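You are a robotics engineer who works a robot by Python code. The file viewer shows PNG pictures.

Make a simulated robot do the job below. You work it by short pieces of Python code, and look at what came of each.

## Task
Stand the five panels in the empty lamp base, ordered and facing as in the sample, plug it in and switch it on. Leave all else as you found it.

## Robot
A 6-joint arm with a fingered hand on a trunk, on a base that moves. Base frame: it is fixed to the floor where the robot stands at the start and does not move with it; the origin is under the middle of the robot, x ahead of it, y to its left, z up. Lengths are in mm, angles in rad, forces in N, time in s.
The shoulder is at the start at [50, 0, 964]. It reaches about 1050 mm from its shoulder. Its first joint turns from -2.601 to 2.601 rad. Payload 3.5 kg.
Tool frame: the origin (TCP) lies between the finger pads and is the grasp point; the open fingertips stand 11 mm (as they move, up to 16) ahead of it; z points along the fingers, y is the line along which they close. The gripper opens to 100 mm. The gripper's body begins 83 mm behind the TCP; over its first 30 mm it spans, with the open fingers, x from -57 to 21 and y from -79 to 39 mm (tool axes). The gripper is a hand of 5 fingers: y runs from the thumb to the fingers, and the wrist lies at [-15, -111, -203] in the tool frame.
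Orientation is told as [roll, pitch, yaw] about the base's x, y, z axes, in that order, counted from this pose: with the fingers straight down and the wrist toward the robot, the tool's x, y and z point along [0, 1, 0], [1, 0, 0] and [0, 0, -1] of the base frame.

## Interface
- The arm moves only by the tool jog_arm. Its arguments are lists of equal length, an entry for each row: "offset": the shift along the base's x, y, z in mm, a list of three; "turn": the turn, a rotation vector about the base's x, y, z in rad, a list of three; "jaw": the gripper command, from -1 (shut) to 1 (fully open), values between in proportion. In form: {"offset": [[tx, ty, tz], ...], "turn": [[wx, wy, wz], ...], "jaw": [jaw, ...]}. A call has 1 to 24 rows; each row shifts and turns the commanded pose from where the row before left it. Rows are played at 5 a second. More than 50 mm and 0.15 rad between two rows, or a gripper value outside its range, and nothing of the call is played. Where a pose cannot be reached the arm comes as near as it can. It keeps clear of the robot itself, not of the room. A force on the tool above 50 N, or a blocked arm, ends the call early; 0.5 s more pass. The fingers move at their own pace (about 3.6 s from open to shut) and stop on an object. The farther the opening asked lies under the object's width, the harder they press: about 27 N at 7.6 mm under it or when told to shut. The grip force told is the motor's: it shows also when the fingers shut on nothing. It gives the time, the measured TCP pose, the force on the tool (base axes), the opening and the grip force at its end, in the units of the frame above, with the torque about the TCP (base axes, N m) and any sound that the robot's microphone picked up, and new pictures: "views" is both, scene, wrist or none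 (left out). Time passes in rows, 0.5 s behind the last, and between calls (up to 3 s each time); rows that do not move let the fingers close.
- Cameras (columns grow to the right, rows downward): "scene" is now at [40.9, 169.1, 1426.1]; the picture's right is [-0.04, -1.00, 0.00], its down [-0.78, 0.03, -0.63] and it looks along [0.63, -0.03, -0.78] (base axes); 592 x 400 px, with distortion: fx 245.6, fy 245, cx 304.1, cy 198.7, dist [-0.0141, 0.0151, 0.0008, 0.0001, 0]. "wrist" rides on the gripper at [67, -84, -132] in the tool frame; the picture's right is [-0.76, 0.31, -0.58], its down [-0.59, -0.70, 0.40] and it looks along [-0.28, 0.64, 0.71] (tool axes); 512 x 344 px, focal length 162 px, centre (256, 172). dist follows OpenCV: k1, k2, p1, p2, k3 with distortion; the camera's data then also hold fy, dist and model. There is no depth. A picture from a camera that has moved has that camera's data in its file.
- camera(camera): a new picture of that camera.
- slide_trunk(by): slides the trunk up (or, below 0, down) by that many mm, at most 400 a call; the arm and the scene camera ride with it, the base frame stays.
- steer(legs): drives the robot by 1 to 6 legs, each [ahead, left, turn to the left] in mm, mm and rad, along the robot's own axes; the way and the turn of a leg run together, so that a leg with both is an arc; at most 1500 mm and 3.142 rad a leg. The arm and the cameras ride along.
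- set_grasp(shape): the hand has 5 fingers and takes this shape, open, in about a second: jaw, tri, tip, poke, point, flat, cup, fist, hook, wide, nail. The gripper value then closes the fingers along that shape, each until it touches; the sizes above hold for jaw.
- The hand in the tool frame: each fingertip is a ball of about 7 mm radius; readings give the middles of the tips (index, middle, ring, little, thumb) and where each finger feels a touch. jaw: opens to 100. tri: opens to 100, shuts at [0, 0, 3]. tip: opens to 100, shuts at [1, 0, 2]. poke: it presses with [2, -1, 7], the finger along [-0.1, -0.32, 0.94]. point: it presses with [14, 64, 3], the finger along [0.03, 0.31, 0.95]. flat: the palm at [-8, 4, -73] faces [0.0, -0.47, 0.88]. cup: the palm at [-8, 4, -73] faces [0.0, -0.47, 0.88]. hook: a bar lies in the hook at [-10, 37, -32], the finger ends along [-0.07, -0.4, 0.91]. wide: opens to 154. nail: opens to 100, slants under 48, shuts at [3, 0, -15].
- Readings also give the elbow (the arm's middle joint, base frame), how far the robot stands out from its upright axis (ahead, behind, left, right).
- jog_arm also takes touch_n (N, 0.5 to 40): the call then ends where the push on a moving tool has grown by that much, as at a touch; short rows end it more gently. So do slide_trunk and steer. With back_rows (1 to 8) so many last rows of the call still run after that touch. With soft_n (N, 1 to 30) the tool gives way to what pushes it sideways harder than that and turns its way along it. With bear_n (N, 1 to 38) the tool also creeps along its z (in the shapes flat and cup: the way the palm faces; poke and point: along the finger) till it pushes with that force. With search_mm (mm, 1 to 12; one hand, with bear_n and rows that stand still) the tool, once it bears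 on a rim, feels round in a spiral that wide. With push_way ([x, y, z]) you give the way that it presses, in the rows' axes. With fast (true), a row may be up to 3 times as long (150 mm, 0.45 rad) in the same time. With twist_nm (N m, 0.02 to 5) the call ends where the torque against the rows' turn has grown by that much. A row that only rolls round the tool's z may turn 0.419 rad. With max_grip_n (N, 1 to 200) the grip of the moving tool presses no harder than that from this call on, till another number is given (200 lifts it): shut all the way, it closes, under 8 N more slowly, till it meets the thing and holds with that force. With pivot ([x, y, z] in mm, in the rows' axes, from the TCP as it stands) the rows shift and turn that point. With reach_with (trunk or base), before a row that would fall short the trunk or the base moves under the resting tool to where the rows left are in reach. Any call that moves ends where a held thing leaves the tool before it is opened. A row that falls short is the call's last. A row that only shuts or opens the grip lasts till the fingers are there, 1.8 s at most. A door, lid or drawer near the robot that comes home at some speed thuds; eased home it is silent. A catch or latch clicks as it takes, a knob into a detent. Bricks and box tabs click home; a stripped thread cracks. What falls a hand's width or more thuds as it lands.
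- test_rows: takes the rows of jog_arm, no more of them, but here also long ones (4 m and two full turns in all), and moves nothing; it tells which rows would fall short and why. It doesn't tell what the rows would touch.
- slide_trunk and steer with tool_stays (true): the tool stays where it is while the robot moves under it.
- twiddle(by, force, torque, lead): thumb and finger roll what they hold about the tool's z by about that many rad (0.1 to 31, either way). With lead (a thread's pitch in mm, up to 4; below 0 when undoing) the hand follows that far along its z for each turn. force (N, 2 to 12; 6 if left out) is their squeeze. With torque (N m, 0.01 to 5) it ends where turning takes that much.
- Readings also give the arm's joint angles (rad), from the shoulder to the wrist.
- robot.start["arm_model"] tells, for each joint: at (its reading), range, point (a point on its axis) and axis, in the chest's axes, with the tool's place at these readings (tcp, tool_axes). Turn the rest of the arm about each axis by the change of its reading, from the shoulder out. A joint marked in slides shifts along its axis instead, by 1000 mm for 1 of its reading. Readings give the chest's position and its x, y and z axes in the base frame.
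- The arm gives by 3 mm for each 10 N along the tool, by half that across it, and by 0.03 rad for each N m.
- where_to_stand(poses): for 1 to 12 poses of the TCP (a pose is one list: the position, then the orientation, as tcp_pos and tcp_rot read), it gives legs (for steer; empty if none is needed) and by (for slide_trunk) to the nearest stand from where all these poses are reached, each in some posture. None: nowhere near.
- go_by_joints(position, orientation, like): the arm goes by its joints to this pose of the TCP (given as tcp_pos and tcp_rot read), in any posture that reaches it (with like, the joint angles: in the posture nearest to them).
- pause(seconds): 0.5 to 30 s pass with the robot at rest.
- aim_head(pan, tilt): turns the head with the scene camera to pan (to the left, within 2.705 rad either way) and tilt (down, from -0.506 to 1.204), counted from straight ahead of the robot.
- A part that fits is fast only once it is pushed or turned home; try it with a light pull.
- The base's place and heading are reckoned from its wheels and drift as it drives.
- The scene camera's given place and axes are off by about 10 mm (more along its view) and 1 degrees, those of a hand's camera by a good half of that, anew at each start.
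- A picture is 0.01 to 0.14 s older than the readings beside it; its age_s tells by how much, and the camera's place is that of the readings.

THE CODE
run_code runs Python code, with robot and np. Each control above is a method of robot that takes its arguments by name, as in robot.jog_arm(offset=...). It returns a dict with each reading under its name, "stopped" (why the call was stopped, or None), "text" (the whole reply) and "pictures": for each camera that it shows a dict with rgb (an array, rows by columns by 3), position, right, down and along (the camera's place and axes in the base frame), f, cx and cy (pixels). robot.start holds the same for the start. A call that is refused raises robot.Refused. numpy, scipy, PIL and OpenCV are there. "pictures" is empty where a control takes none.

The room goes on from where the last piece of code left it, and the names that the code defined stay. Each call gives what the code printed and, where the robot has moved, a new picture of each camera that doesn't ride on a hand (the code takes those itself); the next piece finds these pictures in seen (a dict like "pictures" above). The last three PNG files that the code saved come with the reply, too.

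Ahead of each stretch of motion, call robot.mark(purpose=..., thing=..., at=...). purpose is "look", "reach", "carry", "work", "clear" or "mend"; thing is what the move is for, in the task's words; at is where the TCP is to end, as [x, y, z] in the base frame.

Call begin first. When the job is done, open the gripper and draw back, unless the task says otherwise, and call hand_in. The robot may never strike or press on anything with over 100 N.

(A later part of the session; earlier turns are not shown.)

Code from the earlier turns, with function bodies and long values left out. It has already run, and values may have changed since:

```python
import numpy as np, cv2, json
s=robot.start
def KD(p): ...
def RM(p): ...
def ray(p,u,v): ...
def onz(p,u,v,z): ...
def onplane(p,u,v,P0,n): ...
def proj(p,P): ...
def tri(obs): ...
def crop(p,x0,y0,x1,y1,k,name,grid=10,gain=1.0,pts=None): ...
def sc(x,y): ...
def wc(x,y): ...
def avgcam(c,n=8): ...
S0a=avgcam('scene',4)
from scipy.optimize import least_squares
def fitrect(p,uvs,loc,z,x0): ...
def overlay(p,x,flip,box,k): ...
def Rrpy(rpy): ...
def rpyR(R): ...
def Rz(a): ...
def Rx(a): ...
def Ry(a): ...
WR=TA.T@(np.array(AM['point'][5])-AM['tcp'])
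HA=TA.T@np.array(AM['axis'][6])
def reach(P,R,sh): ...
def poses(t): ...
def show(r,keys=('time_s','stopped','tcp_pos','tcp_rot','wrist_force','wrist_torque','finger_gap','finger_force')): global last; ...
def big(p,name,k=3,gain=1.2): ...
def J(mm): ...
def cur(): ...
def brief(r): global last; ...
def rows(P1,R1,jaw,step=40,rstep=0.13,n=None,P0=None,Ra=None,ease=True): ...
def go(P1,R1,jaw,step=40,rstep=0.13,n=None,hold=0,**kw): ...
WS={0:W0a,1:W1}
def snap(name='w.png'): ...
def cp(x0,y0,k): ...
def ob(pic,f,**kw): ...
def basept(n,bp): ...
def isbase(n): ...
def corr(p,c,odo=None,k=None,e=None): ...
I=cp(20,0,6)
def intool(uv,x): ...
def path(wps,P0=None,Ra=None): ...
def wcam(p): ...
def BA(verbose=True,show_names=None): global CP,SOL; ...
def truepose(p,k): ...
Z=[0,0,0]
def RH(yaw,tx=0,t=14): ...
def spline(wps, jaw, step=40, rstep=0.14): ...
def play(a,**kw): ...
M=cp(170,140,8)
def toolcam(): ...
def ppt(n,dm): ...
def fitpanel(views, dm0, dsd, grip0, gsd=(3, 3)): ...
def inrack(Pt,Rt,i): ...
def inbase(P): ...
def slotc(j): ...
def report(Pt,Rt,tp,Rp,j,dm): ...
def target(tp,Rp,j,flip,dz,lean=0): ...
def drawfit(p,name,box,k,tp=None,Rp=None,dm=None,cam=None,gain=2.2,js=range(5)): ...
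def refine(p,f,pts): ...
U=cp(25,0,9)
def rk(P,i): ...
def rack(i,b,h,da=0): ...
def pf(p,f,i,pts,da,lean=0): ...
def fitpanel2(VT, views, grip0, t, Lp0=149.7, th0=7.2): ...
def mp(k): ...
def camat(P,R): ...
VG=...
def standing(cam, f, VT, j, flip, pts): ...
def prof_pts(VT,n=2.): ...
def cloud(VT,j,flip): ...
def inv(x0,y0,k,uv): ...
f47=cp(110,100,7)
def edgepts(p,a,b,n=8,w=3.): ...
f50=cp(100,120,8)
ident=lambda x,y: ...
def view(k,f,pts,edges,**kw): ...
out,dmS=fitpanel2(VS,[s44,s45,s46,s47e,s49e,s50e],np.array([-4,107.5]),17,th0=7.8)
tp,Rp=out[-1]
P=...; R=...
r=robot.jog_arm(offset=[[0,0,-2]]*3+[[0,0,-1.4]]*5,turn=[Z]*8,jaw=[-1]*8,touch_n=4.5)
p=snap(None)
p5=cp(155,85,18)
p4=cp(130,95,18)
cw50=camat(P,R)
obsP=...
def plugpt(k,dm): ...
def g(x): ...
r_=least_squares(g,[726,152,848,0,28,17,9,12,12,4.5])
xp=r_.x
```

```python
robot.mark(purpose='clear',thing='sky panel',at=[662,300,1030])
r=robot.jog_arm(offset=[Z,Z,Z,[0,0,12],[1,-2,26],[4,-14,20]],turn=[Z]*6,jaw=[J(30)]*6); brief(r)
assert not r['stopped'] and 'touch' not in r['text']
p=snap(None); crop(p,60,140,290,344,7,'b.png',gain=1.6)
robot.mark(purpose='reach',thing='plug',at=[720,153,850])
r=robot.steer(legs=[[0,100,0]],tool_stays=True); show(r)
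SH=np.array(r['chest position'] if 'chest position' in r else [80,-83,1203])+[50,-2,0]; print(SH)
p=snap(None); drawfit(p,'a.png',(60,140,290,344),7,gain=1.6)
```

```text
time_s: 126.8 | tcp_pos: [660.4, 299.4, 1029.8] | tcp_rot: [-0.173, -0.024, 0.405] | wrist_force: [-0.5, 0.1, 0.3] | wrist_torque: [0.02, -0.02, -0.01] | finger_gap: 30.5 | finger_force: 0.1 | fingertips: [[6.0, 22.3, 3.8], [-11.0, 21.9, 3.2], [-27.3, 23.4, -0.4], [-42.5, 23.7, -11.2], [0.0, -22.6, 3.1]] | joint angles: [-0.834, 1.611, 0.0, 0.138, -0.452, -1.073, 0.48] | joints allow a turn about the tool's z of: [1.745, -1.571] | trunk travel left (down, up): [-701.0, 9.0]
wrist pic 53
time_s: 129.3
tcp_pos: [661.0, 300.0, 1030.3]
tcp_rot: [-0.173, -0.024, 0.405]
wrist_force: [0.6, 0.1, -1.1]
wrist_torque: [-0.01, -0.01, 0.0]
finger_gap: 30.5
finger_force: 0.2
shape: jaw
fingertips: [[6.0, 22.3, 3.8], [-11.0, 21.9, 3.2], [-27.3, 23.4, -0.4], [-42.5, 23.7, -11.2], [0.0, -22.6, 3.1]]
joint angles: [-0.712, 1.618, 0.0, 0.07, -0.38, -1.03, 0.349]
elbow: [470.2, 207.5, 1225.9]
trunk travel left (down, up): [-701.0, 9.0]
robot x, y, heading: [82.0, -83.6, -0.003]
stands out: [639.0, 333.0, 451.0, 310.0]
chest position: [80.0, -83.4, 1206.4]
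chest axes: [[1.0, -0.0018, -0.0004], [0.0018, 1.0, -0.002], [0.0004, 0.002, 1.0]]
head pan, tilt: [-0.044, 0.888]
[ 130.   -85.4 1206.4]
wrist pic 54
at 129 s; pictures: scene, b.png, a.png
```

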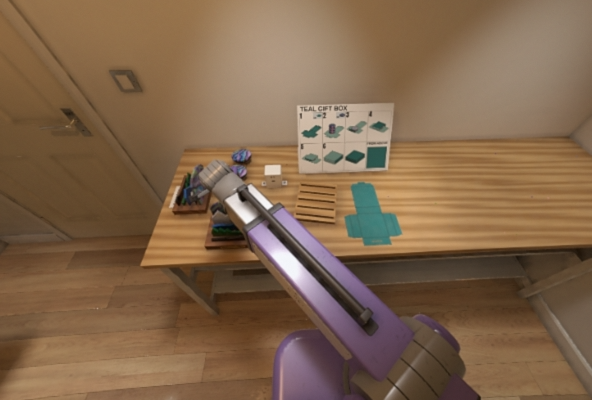

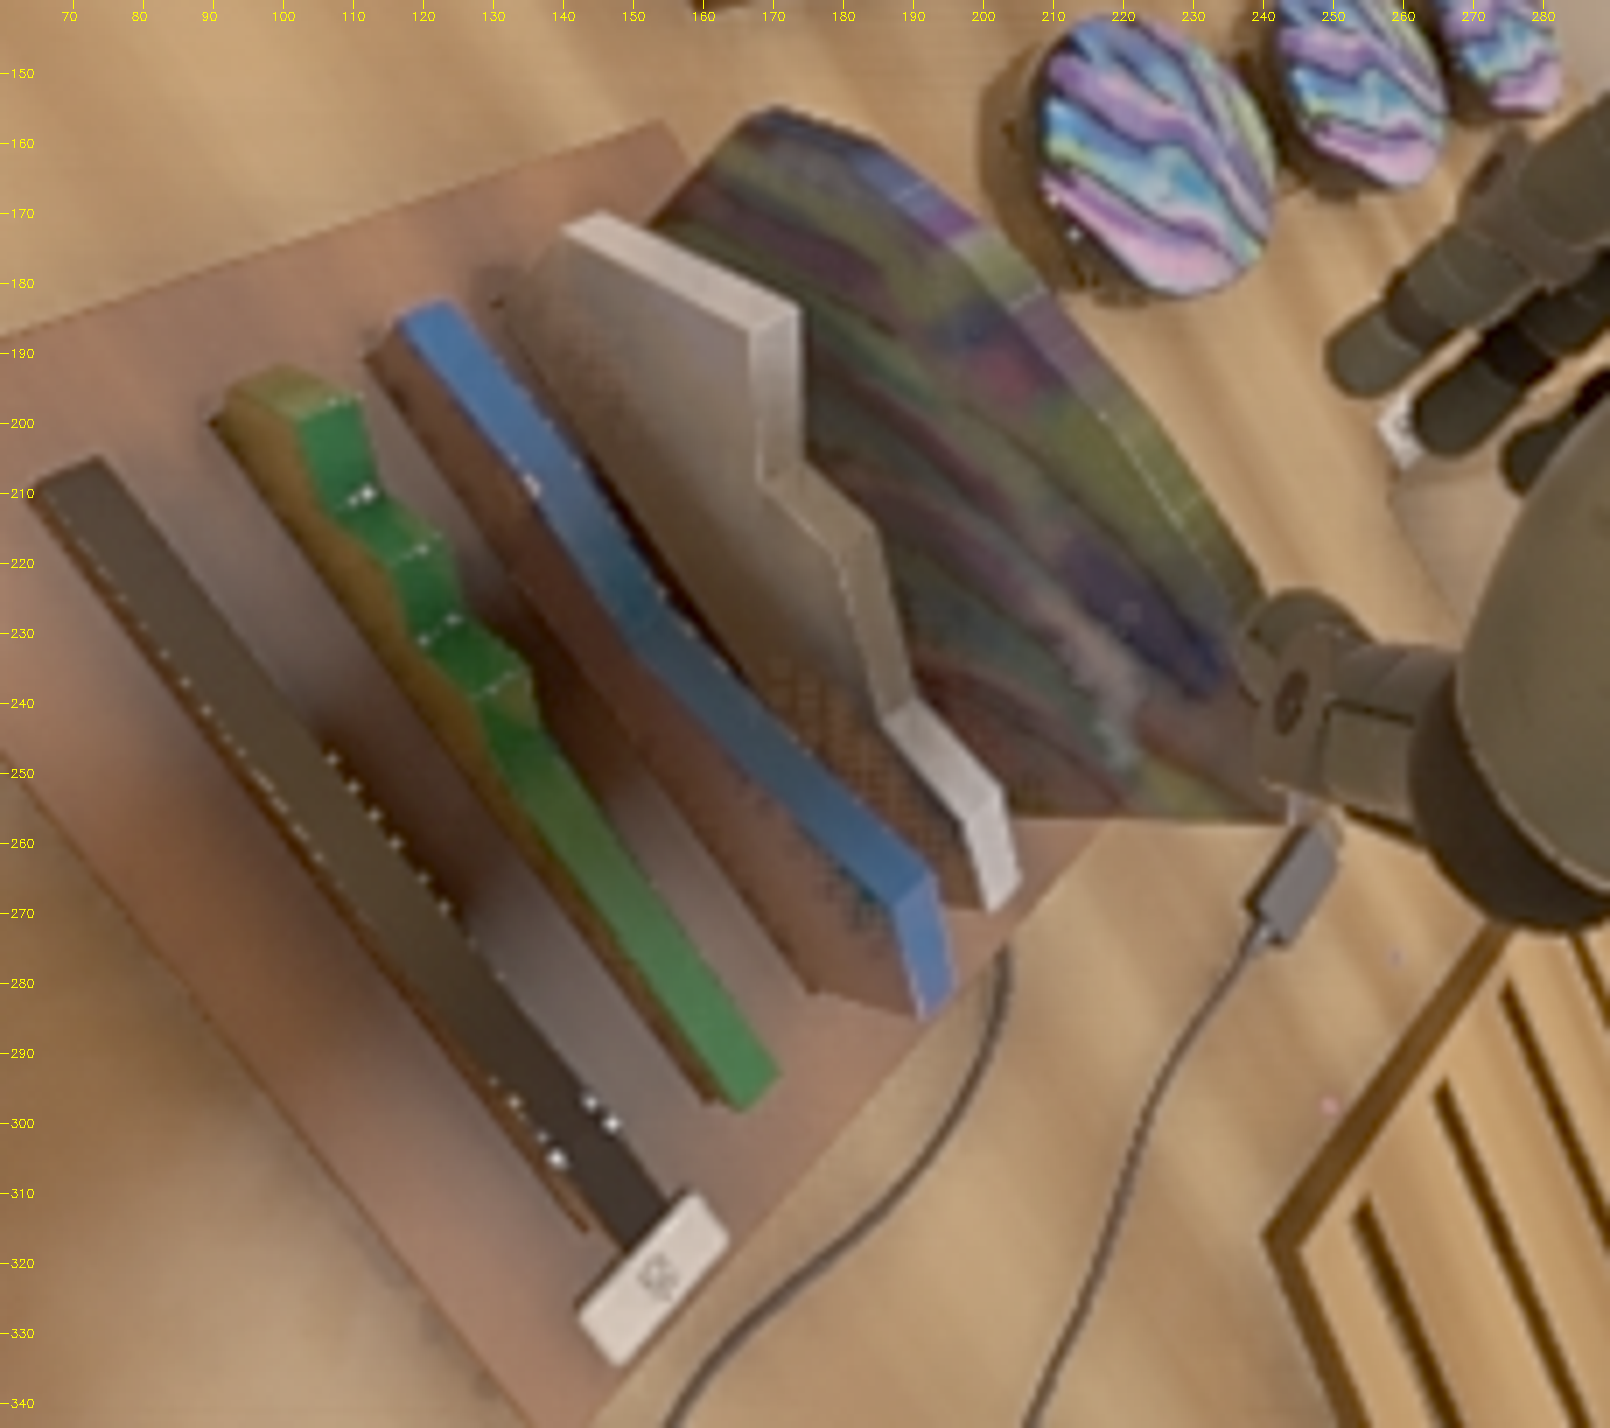

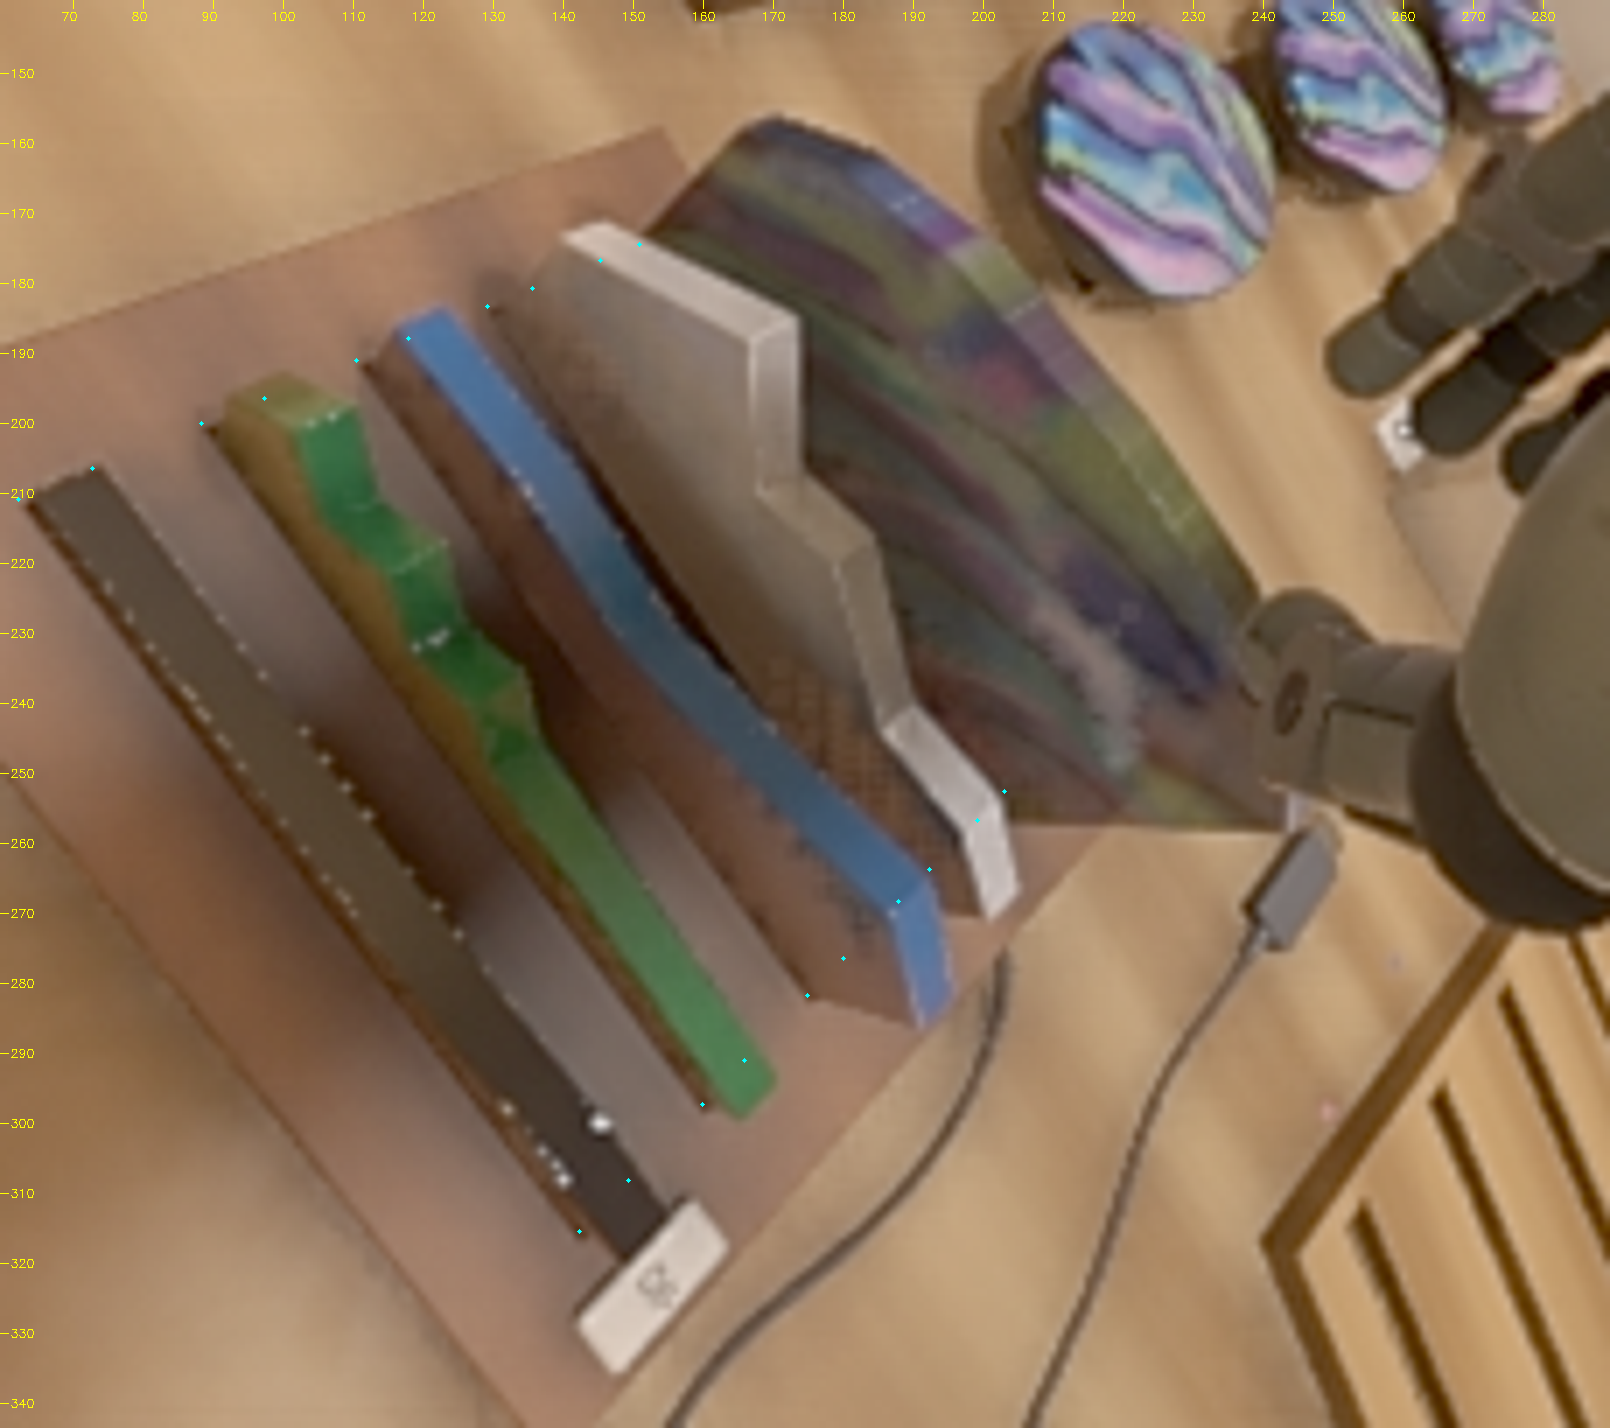

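```python
f54=cp(60,140,7)
P,R=refine(WS[54],f54,dict(b_BL=(663,124),s3Lf=(490,309),s2Lf=(358,364),s1Lf=(202,428),s0Lf=(21,504),s2Rf=(809,1002),s1Rf=(706,1112),s0Rf=(584,1242),pink=(1328,1111),btnFL=(575,1327),btnFR=(613,1377),btnBR=(731,1245),btnBL=(695,1198)))
cw=camat(P,R)
VS=dict(Nb=(74.7,0),Fb=(-74.7,0),Nt=(74.7,91.7),Ft=(-74.7,118.4),p1=(59.6,110.6),p2=(38.5,124.5),p3=(10,133),p4=(-29,137),p5=(-57.4,132))
standing(cw,f54,VS,4,0,dict(Ntr=(742,131),Ntb=(777,113),p1b=(880,152),Ftr=(1286,833)))
standing(cw,f54,VG,1,0,dict(Ftr=(741,1121),Ftb=(778,1079),p1r=(295,428),p1b=(357,404),Ntr=(226,397),Ntb=(284,371)))
r=robot.set_grasp(shape='nail'); show(r)
yp=-np.pi/2+.02
a,Q=spline([[700,215,1028,-.1,0,-.35],[724,160,985,-.03,0,-1.25],[722,153,915,-.03,0,yp]],J(28),step=35,rstep=.14)
play(a)
p=snap(); crop(p,170,140,320,290,8,'a.png',gain=1.6)
```

```text
refine [-0.076  0.853 -0.936  0.001 -0.001 -0.001] rms px 0.24
slot 5 depth 12.6+-0.8 roll 0.2+-0.3 lean 0.2+-0.4 rms 0.65
slot 2 depth 14.0+-1.1 roll -0.4+-0.6 lean 0.8+-0.6 rms 0.42
time_s: 130.2
tcp_pos: [661.3, 299.5, 1030.1]
tcp_rot: [-0.173, -0.024, 0.403]
wrist_force: [0.2, -0.1, -0.7]
wrist_torque: [-0.04, -0.03, 0.01]
finger_gap: 82.9
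finger_force: 0.0
shape: nail
fingertips: [[1.6, 54.9, -1.0], [-9.0, -11.2, -30.3], [-24.1, -15.8, -38.8], [-34.8, -13.4, -41.9], [0.3, -56.6, 3.7]]
joint angles: [-0.712, 1.616, 0.0, 0.07, -0.382, -1.03, 0.349]
elbow: [468.6, 203.2, 1228.7]
trunk travel left (down, up): [-701.0, 9.0]
robot x, y, heading: [82.0, -83.8, -0.003]
stands out: [642.0, 333.0, 451.0, 310.0]
chest position: [80.4, -85.2, 1206.1]
chest axes: [[1.0, -0.0019, -0.0005], [0.0019, 1.0, -0.0015], [0.0005, 0.0015, 1.0]]
head pan, tilt: [-0.044, 0.888]
rows 16 L 550.0 684.0 bend 102.4
time_s: 134.0 | tcp_pos: [721.4, 154.0, 916.2] | tcp_rot: [-0.03, -0.004, -1.545] | wrist_force: [-0.2, 0.0, 0.7] | wrist_torque: [0.0, -0.06, -0.02] | finger_gap: 28.1 | finger_force: 0.1 | fingertips: [[3.3, 20.0, -14.3], [-8.1, -11.7, -31.8], [-24.1, -17.4, -41.2], [-33.6, -16.4, -48.7], [2.7, -22.3, -15.1]] | joint angles: [-0.546, 1.445, 0.0, 0.202, -0.552, -1.791, 2.054] | joints allow a turn about the tool's z of: [0.524, -4.363] | trunk travel left (down, up): [-701.0, 9.0]
wrist pic 55
at 134 s; pictures: scene, w.png, a.png
```

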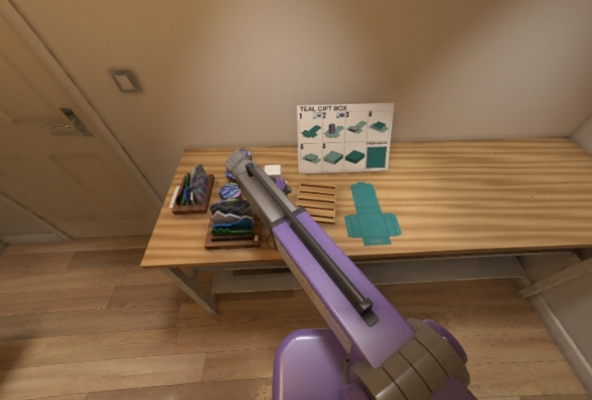

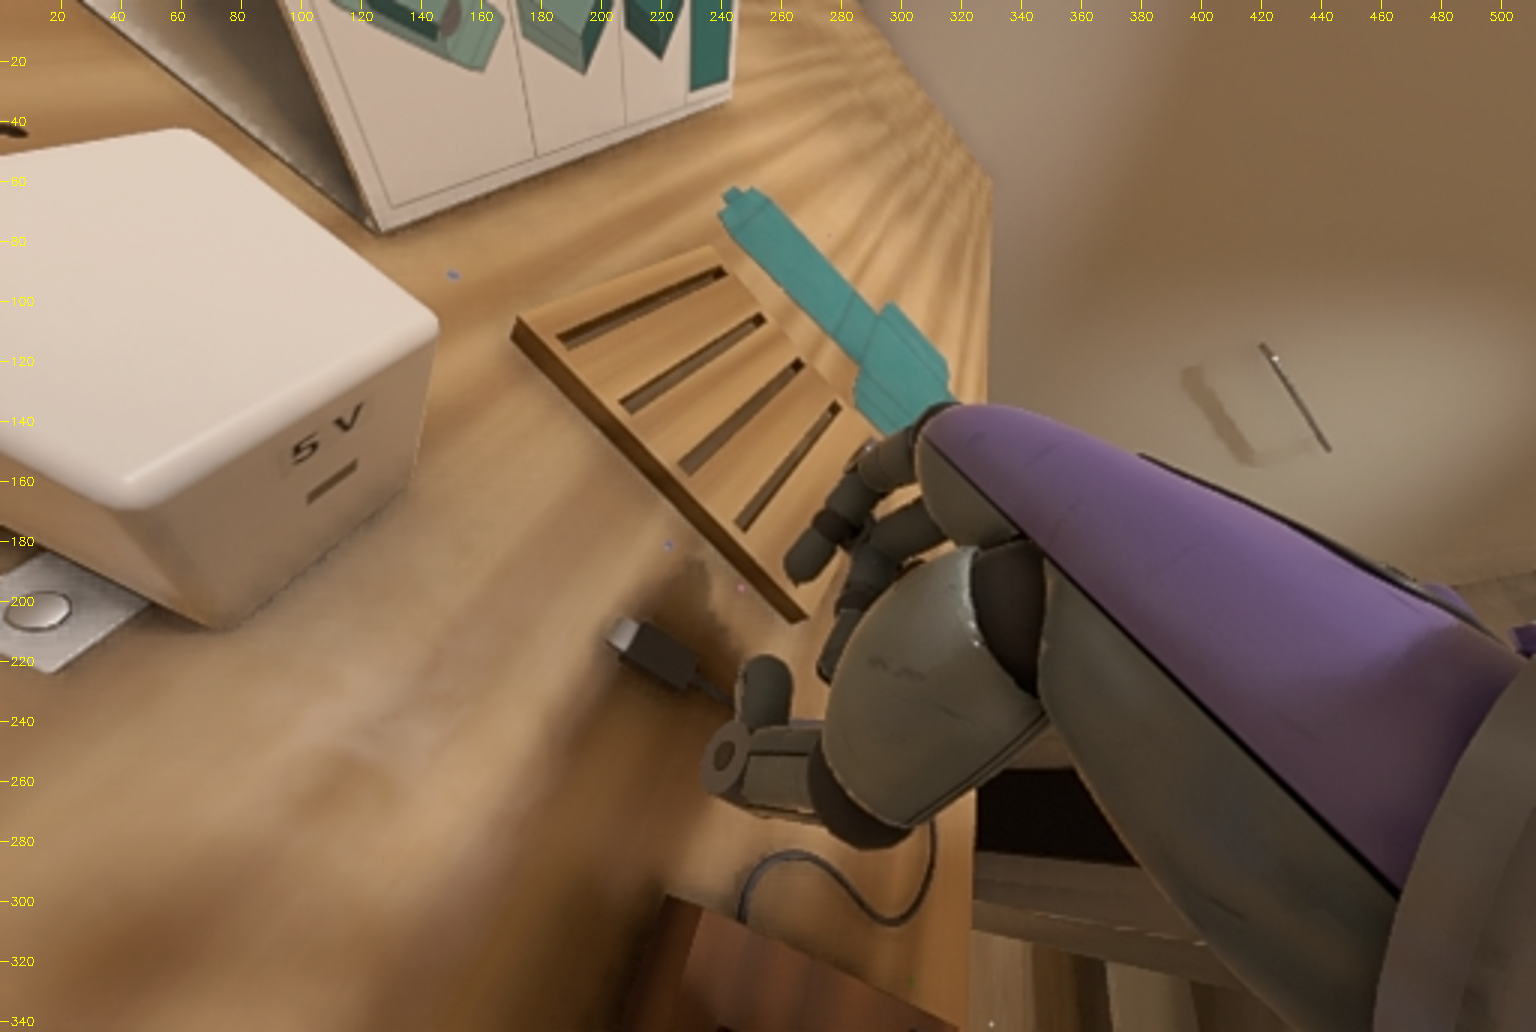

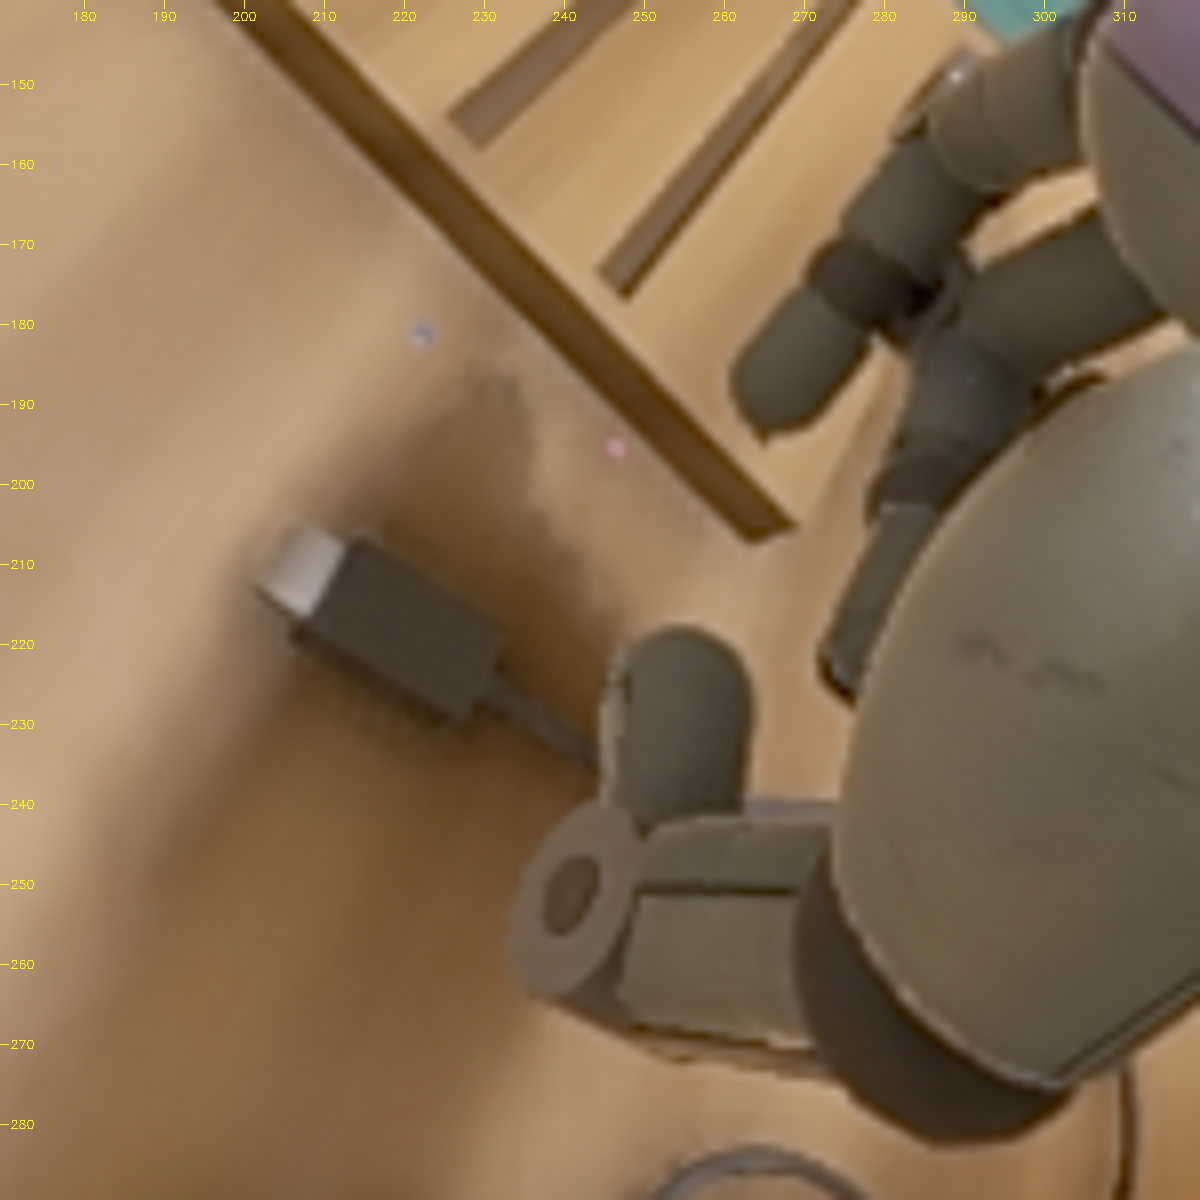

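```python
def scam(p): return corr(p,SOL['sc'])
def ring(p,Pt,Rt,box,k,name):
    c=scam(p); w=Pt+Rt@WR; v=w-c['position']; v/=np.linalg.norm(v); a=np.cross(v,[0,0,1]); a/=np.linalg.norm(a); b=np.cross(v,a)
    pts=[w+rad*(a*np.cos(t)+b*np.sin(t)) for rad in (40,60) for t in np.linspace(0,6.28,40)]+[w+Rt@HA*s_ for s_ in range(0,200,20)]
    crop(p,*box,k,name,gain=1.3,pts=proj(c,pts))
Sx=avgcam('scene',2)
ring(Sx,*cur(),(200,130,310,230),10,'a.png'); ring(S0a,np.array(s['tcp_pos']),Rrpy(s['tcp_rot']),(0,30,180,170),6,'b.png')
P,R=refine(WS[55],ident,dict(pink=M(616,447),vio=M(422,334),port=wc(333,482),cardBL=wc(383,232),screwL=wc(37,610),tabLa=wc(50,675),b_BR=wc(702,905)))
cw=camat(P,R); print(P,rpyR(R))
pp=[xp[:3]+Rz(xp[3])@plugpt(k,xp[4:]) for k in ('BLt','BRt','FLt','FRt','TLt','TRt','BLb','FLb','TLb')]
crop(WS[55],190,190,250,245,16,'c.png',gain=2,grid=5,pts=proj(cw,pp))
```

```text
refine [ 0.83   0.743  0.008  0.001 -0.001  0.003] rms px 0.61
[722.23  154.743 916.208] [-0.029 -0.003 -1.542]
at 134 s; pictures: a.png, b.png, c.png
```

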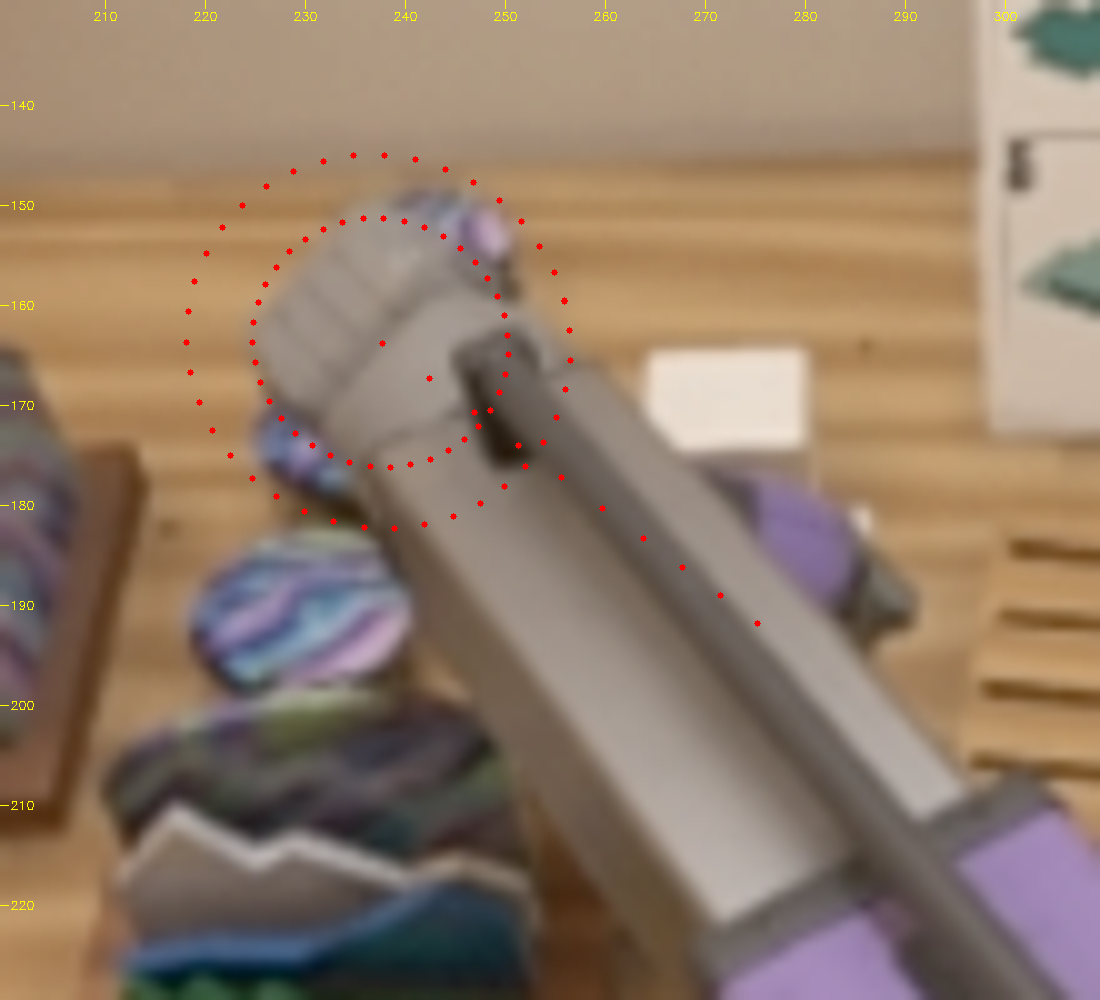

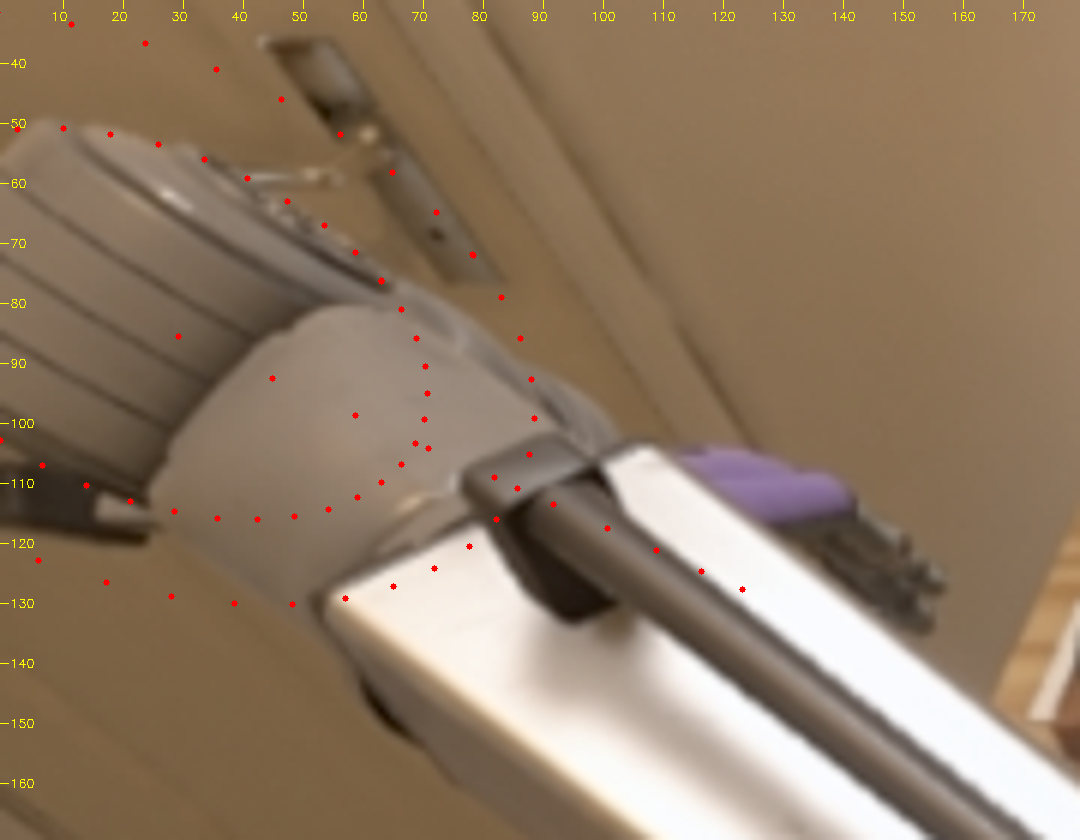

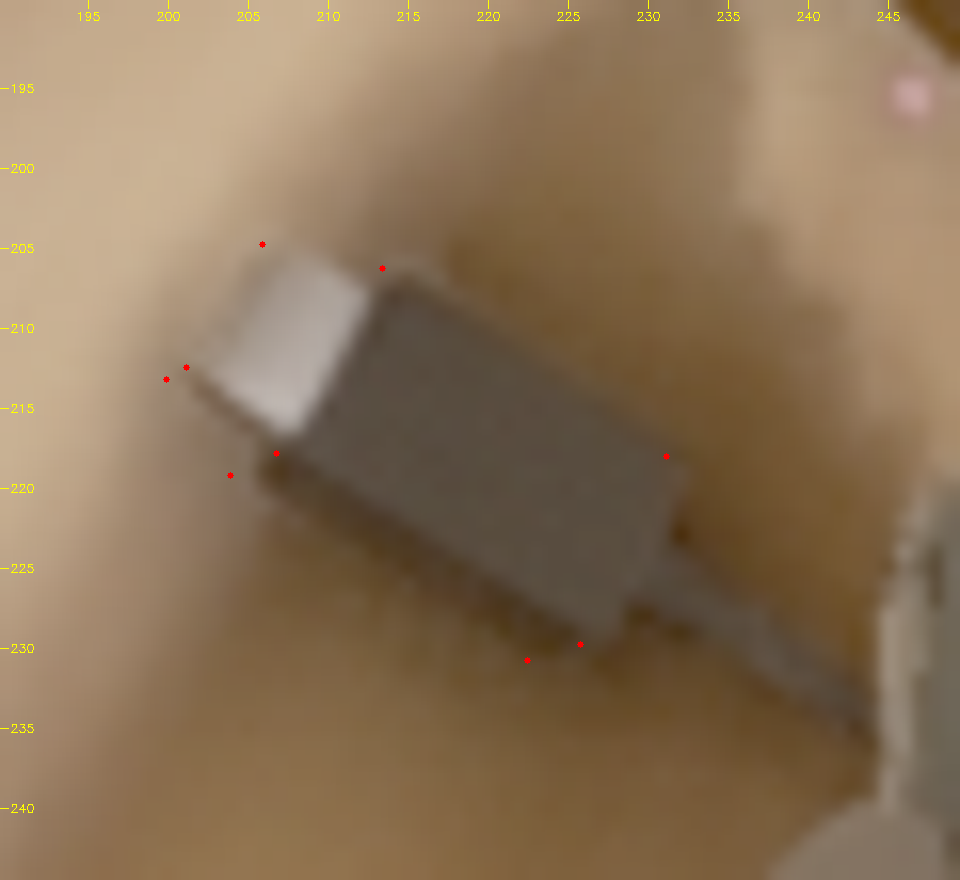

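```python
print(cur())
print(xp)
print({k:np.round(v,1) for k,v in SOL.items()})
```

```text
(array([721.4, 154. , 916.2]), array([[ 0.999,  0.026, -0.03 ],
       [ 0.026, -1.   , -0.005],
       [-0.03 ,  0.004, -1.   ]]))
[728.597 152.737 846.082   0.019  28.667  16.669   9.036   8.667  11.24    4.291]
{'wc': array([ 2.5, -3.8,  7.2,  0. ,  0. ,  0. ]), 'sc': array([ 2.9,  2.3, -3. , -0. ,  0. , -0. ]), 'odo': array([ 0.4,  0.6, -0. ]), 'wk': array([-0. , -0.5, -0.5]), 'base': array([614.5, 320.3,   0. , 871.1, 131.3, 198.9,  22. , 150.8,   8.4,   0.1]), 'ew0': array([ 0.,  0.,  0., -0., -0.,  0.]), 'ew2': array([ 0.3,  0. , -0.2,  0. , -0. ,  0. ]), 'ew3': array([-0.5,  0.1, -0. , -0. ,  0. , -0. ]), 'es0': array([ 0.,  0., -0.,  0.,  0., -0.]), 'es1': array([-0., -0., -0., -0.,  0.,  0.]), 'ew4': array([-0.2, -0.5, -0.1, -0. ,  0. ,  0. ]), 'ew5': array([ 0.4,  1.3,  0.1, -0. , -0. ,  0. ]), 'ew11': array([-0.4, -0.4, -0.3,  0. ,  0. , -0. ]), 'ew9': array([-0. ,  0.1,  0.3,  0. , -0. ,  0. ]), 'ew10': array([ 0.1,  0.8,  0.2,  0. , -0. , -0. ]), 'ew16': array([ 0.3, -1.3,  0. ,  0. , -0. ,  0. ]), 'blueLb': array([711.2,  78.8, 860.2]), 'blueLt': array([711. ,  77.7, 908.2]), 'blueRb': array([705.6, -71.5, 861.3]), 'bluepk': array([717.5,  49.3, 927.1]), 'btnBL': array([581. , 237.9, 877.4]), 'btnBR': array([581.3, 226.6, 878. ]), 'btnFL': array([561.4, 237.5, 878. ]), 'btnFR': array([561.2, 226.1, 877.7]), 'cardBL': array([926.6,  66.9, 847.3]), 'cardTL': array([1073.8,   69.8, 1108.8]), 'darkLb': array([671.6,  80.1, 859.6]), 'darkRb': array([665.1, -69.3, 862. ]), 'gbead': array([544.9, 210.8, 840.5]), 'greenLb': array([750.8,  77.3, 860.3]), 'gt1b': array([758.4,  62.9, 913.7]), 'gt2b': array([758.2,  38.7, 907.3]), 'gt3b': array([757.3,  14.6, 898.6]), 'pink':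 array([704.6,  95.6, 841.6]), 'plugback': array([712.5, 152.1, 848.4]), 'port': array([841.2, 180.1, 892.1]), 'rackBL': array([855.1,  79.7, 858.9]), 'rackFL': array([656.5,  87.6, 858.6]), 'rackFLb': array([655.8,  87.9, 844.5]), 'rackFR': array([649.9, -76.5, 859.4]), 'rackFRb': array([649.8, -75.8, 843.7]), 'screwL': array([870.2, 227.4, 846.9]), 'screwR': array([872.9, 133.8, 845.9]), 'skyLb': array([830.2,  73.5, 861.2]), 'skyLt': array([829.1,  73.5, 940.1]), 'skyLtb': array([836.5,  73. , 941. ]), 'skyp1b': array([836.4,  57.4, 961.2]), 'sockTBL': array([900. , 215.1, 930.7]), 'sockTBR': array([900.8, 147. , 931.4]), 'sockTFL': array([842.5, 214. , 927.8]), 'sockTFR': array([843.8, 145. , 928.8]), 'tabLa': array([859. , 237. , 844.4]), 'tabRa': array([859.5, 123.1, 846.2]), 'tabRb': array([883.3, 123.4, 847.1]), 'vio': array([748.8, 101.9, 841.9]), 'vio2': array([628.6, -98.9, 843.1]), 'whiteLb': array([790.3,  75.7, 861.9]), 'whiteLt': array([791. ,  74.5, 897.6]), 'whitepk': array([794.6, -41.7, 949.7]), 'wp1': array([790.6,  51.3, 912.5]), 'wp2': array([788. ,  -3.3, 931.4]), 'wv1': array([790.5,  28.8, 904.9])}
at 134 s; pictures: none, as the robot has not moved
```

```python
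p=snap('w.png')
s=avgcam('scene',3); big(s,'s.png')
print(last['text'])
print(s['position'],s['along'])
```

```text
wrist pic 56
time_s: 134.0
tcp_pos: [721.4, 154.0, 916.2]
tcp_rot: [-0.03, -0.004, -1.545]
wrist_force: [-0.2, 0.0, 0.7]
wrist_torque: [0.0, -0.06, -0.02]
finger_gap: 28.1
finger_force: 0.1
shape: nail
fingertips: [[3.3, 20.0, -14.3], [-8.1, -11.7, -31.8], [-24.1, -17.4, -41.2], [-33.6, -16.4, -48.7], [2.7, -22.3, -15.1]]
joint angles: [-0.546, 1.445, 0.0, 0.202, -0.552, -1.791, 2.054]
elbow: [625.6, 211.1, 1132.0]
joints allow a turn about the tool's z of: [0.524, -4.363]
trunk travel left (down, up): [-701.0, 9.0]
robot x, y, heading: [82.0, -83.8, -0.003]
stands out: [728.0, 333.0, 416.0, 310.0]
chest position: [80.7, -85.3, 1206.1]
chest axes: [[1.0, -0.0019, -0.0007], [0.0019, 1.0, -0.0014], [0.0008, 0.0014, 1.0]]
head pan, tilt: [-0.044, 0.888]
[ 121.8   82.3 1668.4] [ 0.629 -0.03  -0.777]
at 134 s; pictures: w.png, s.png
```

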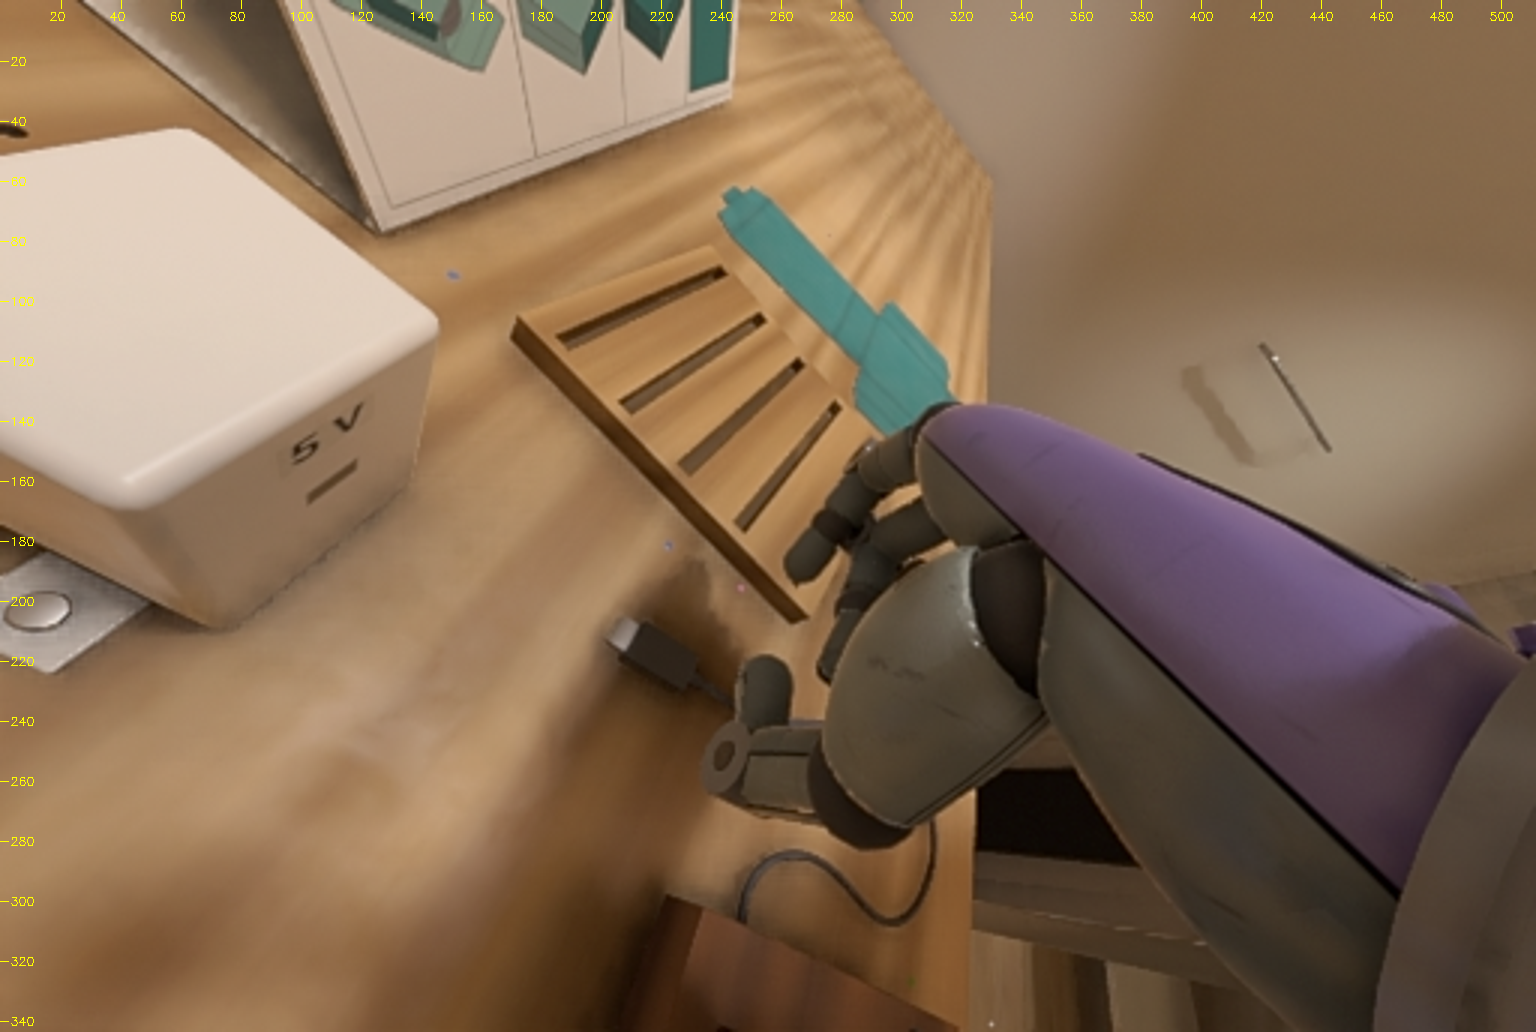

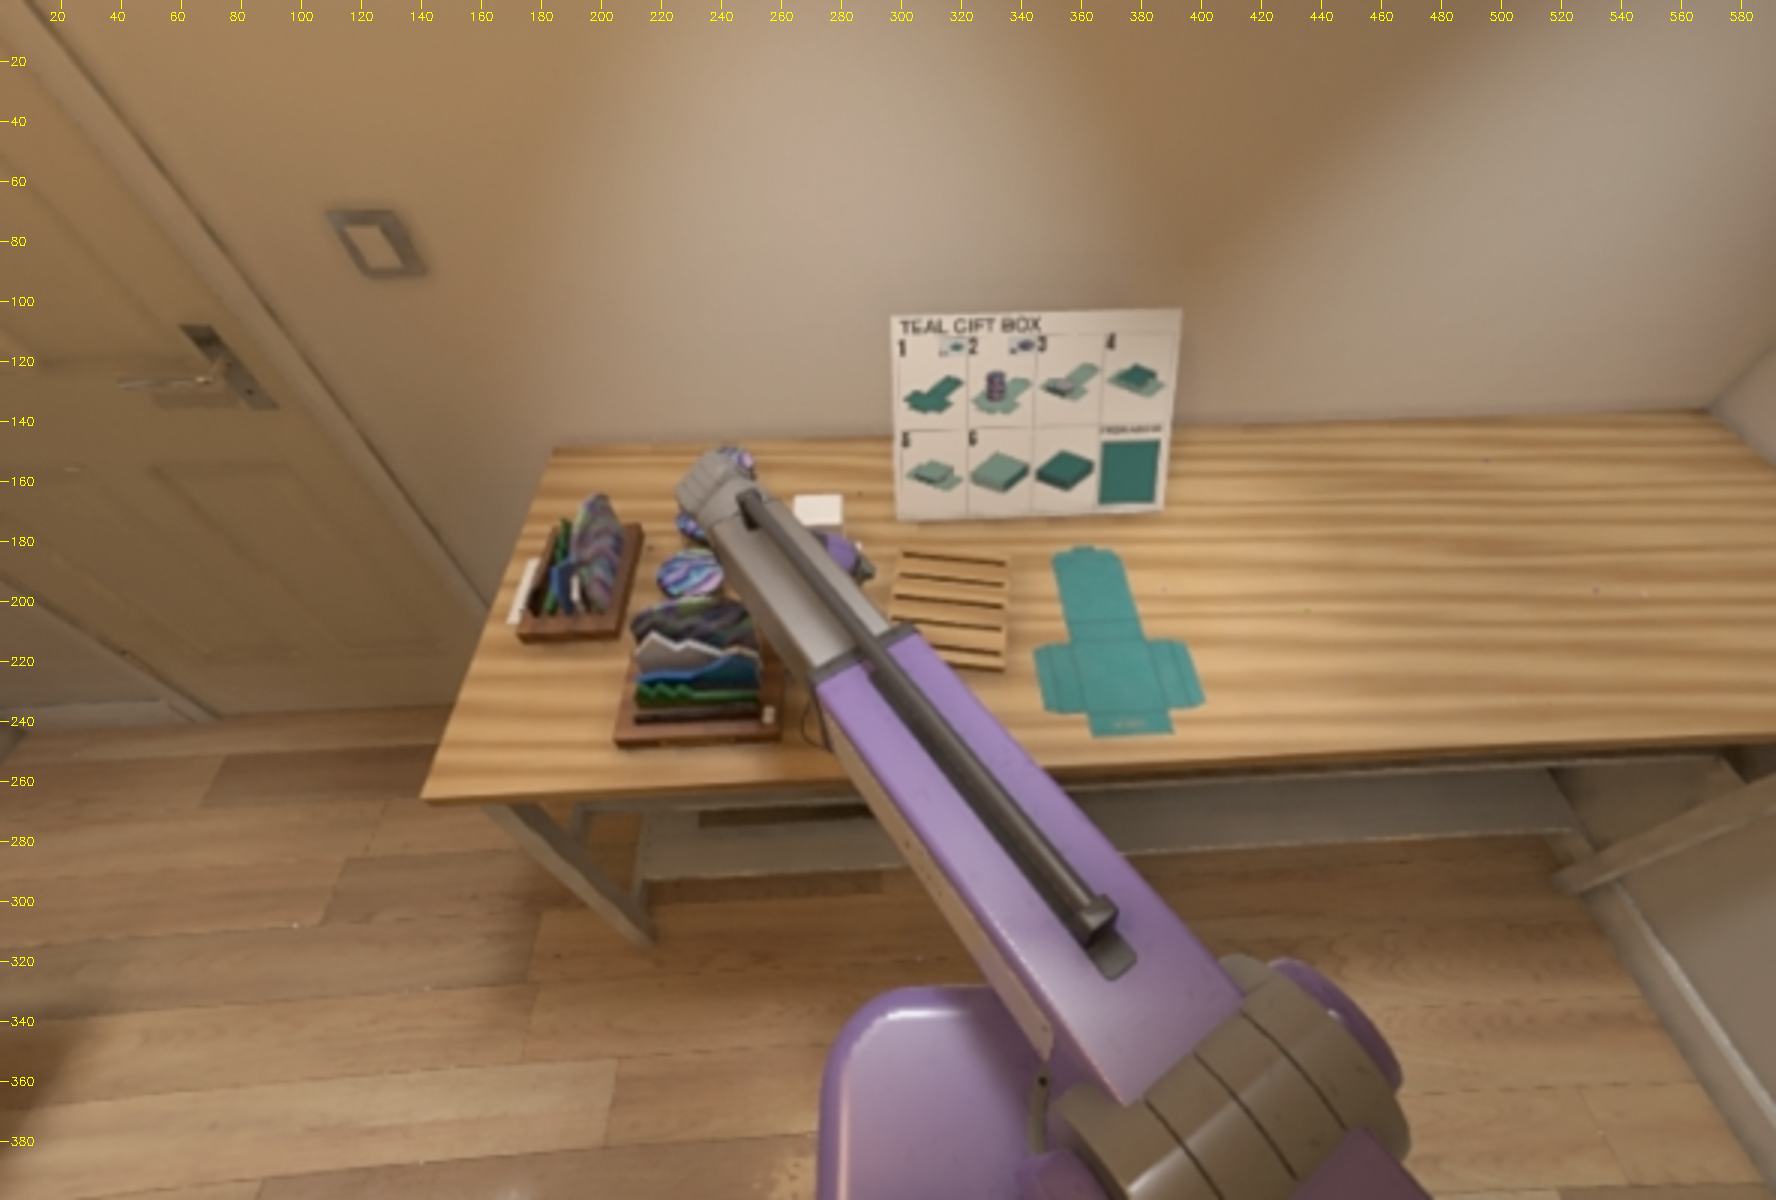

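```python
Rp=Rrpy([-0.03,0,yp])
robot.mark(purpose='reach',thing='plug',at=[721.4,150.8,835])
r=go([721.4,150.8,850],Rp,J(28),n=4)
p=snap('w.png')
crop(p,200,170,310,260,10,'c.png',gain=1.6)
```

```text
time_s: 135.3 | tcp_pos: [722.0, 151.5, 848.5] | tcp_rot: [-0.03, 0.003, -1.557] | wrist_force: [-0.1, 0.6, -0.1] | wrist_torque: [0.01, 0.02, -0.01] | finger_gap: 28.1 | finger_force: 0.1 | fingertips: [[3.3, 20.0, -14.3], [-8.1, -11.7, -31.8], [-24.1, -17.4, -41.2], [-33.6, -16.4, -48.7], [2.7, -22.3, -15.1]] | joint angles: [-0.539, 1.349, 0.0, 0.213, -0.538, -1.709, 2.107] | joints allow a turn about the tool's z of: [0.873, -4.712] | trunk travel left (down, up): [-701.0, 9.0]
wrist pic 57
at 135 s; pictures: scene, w.png, c.png
```

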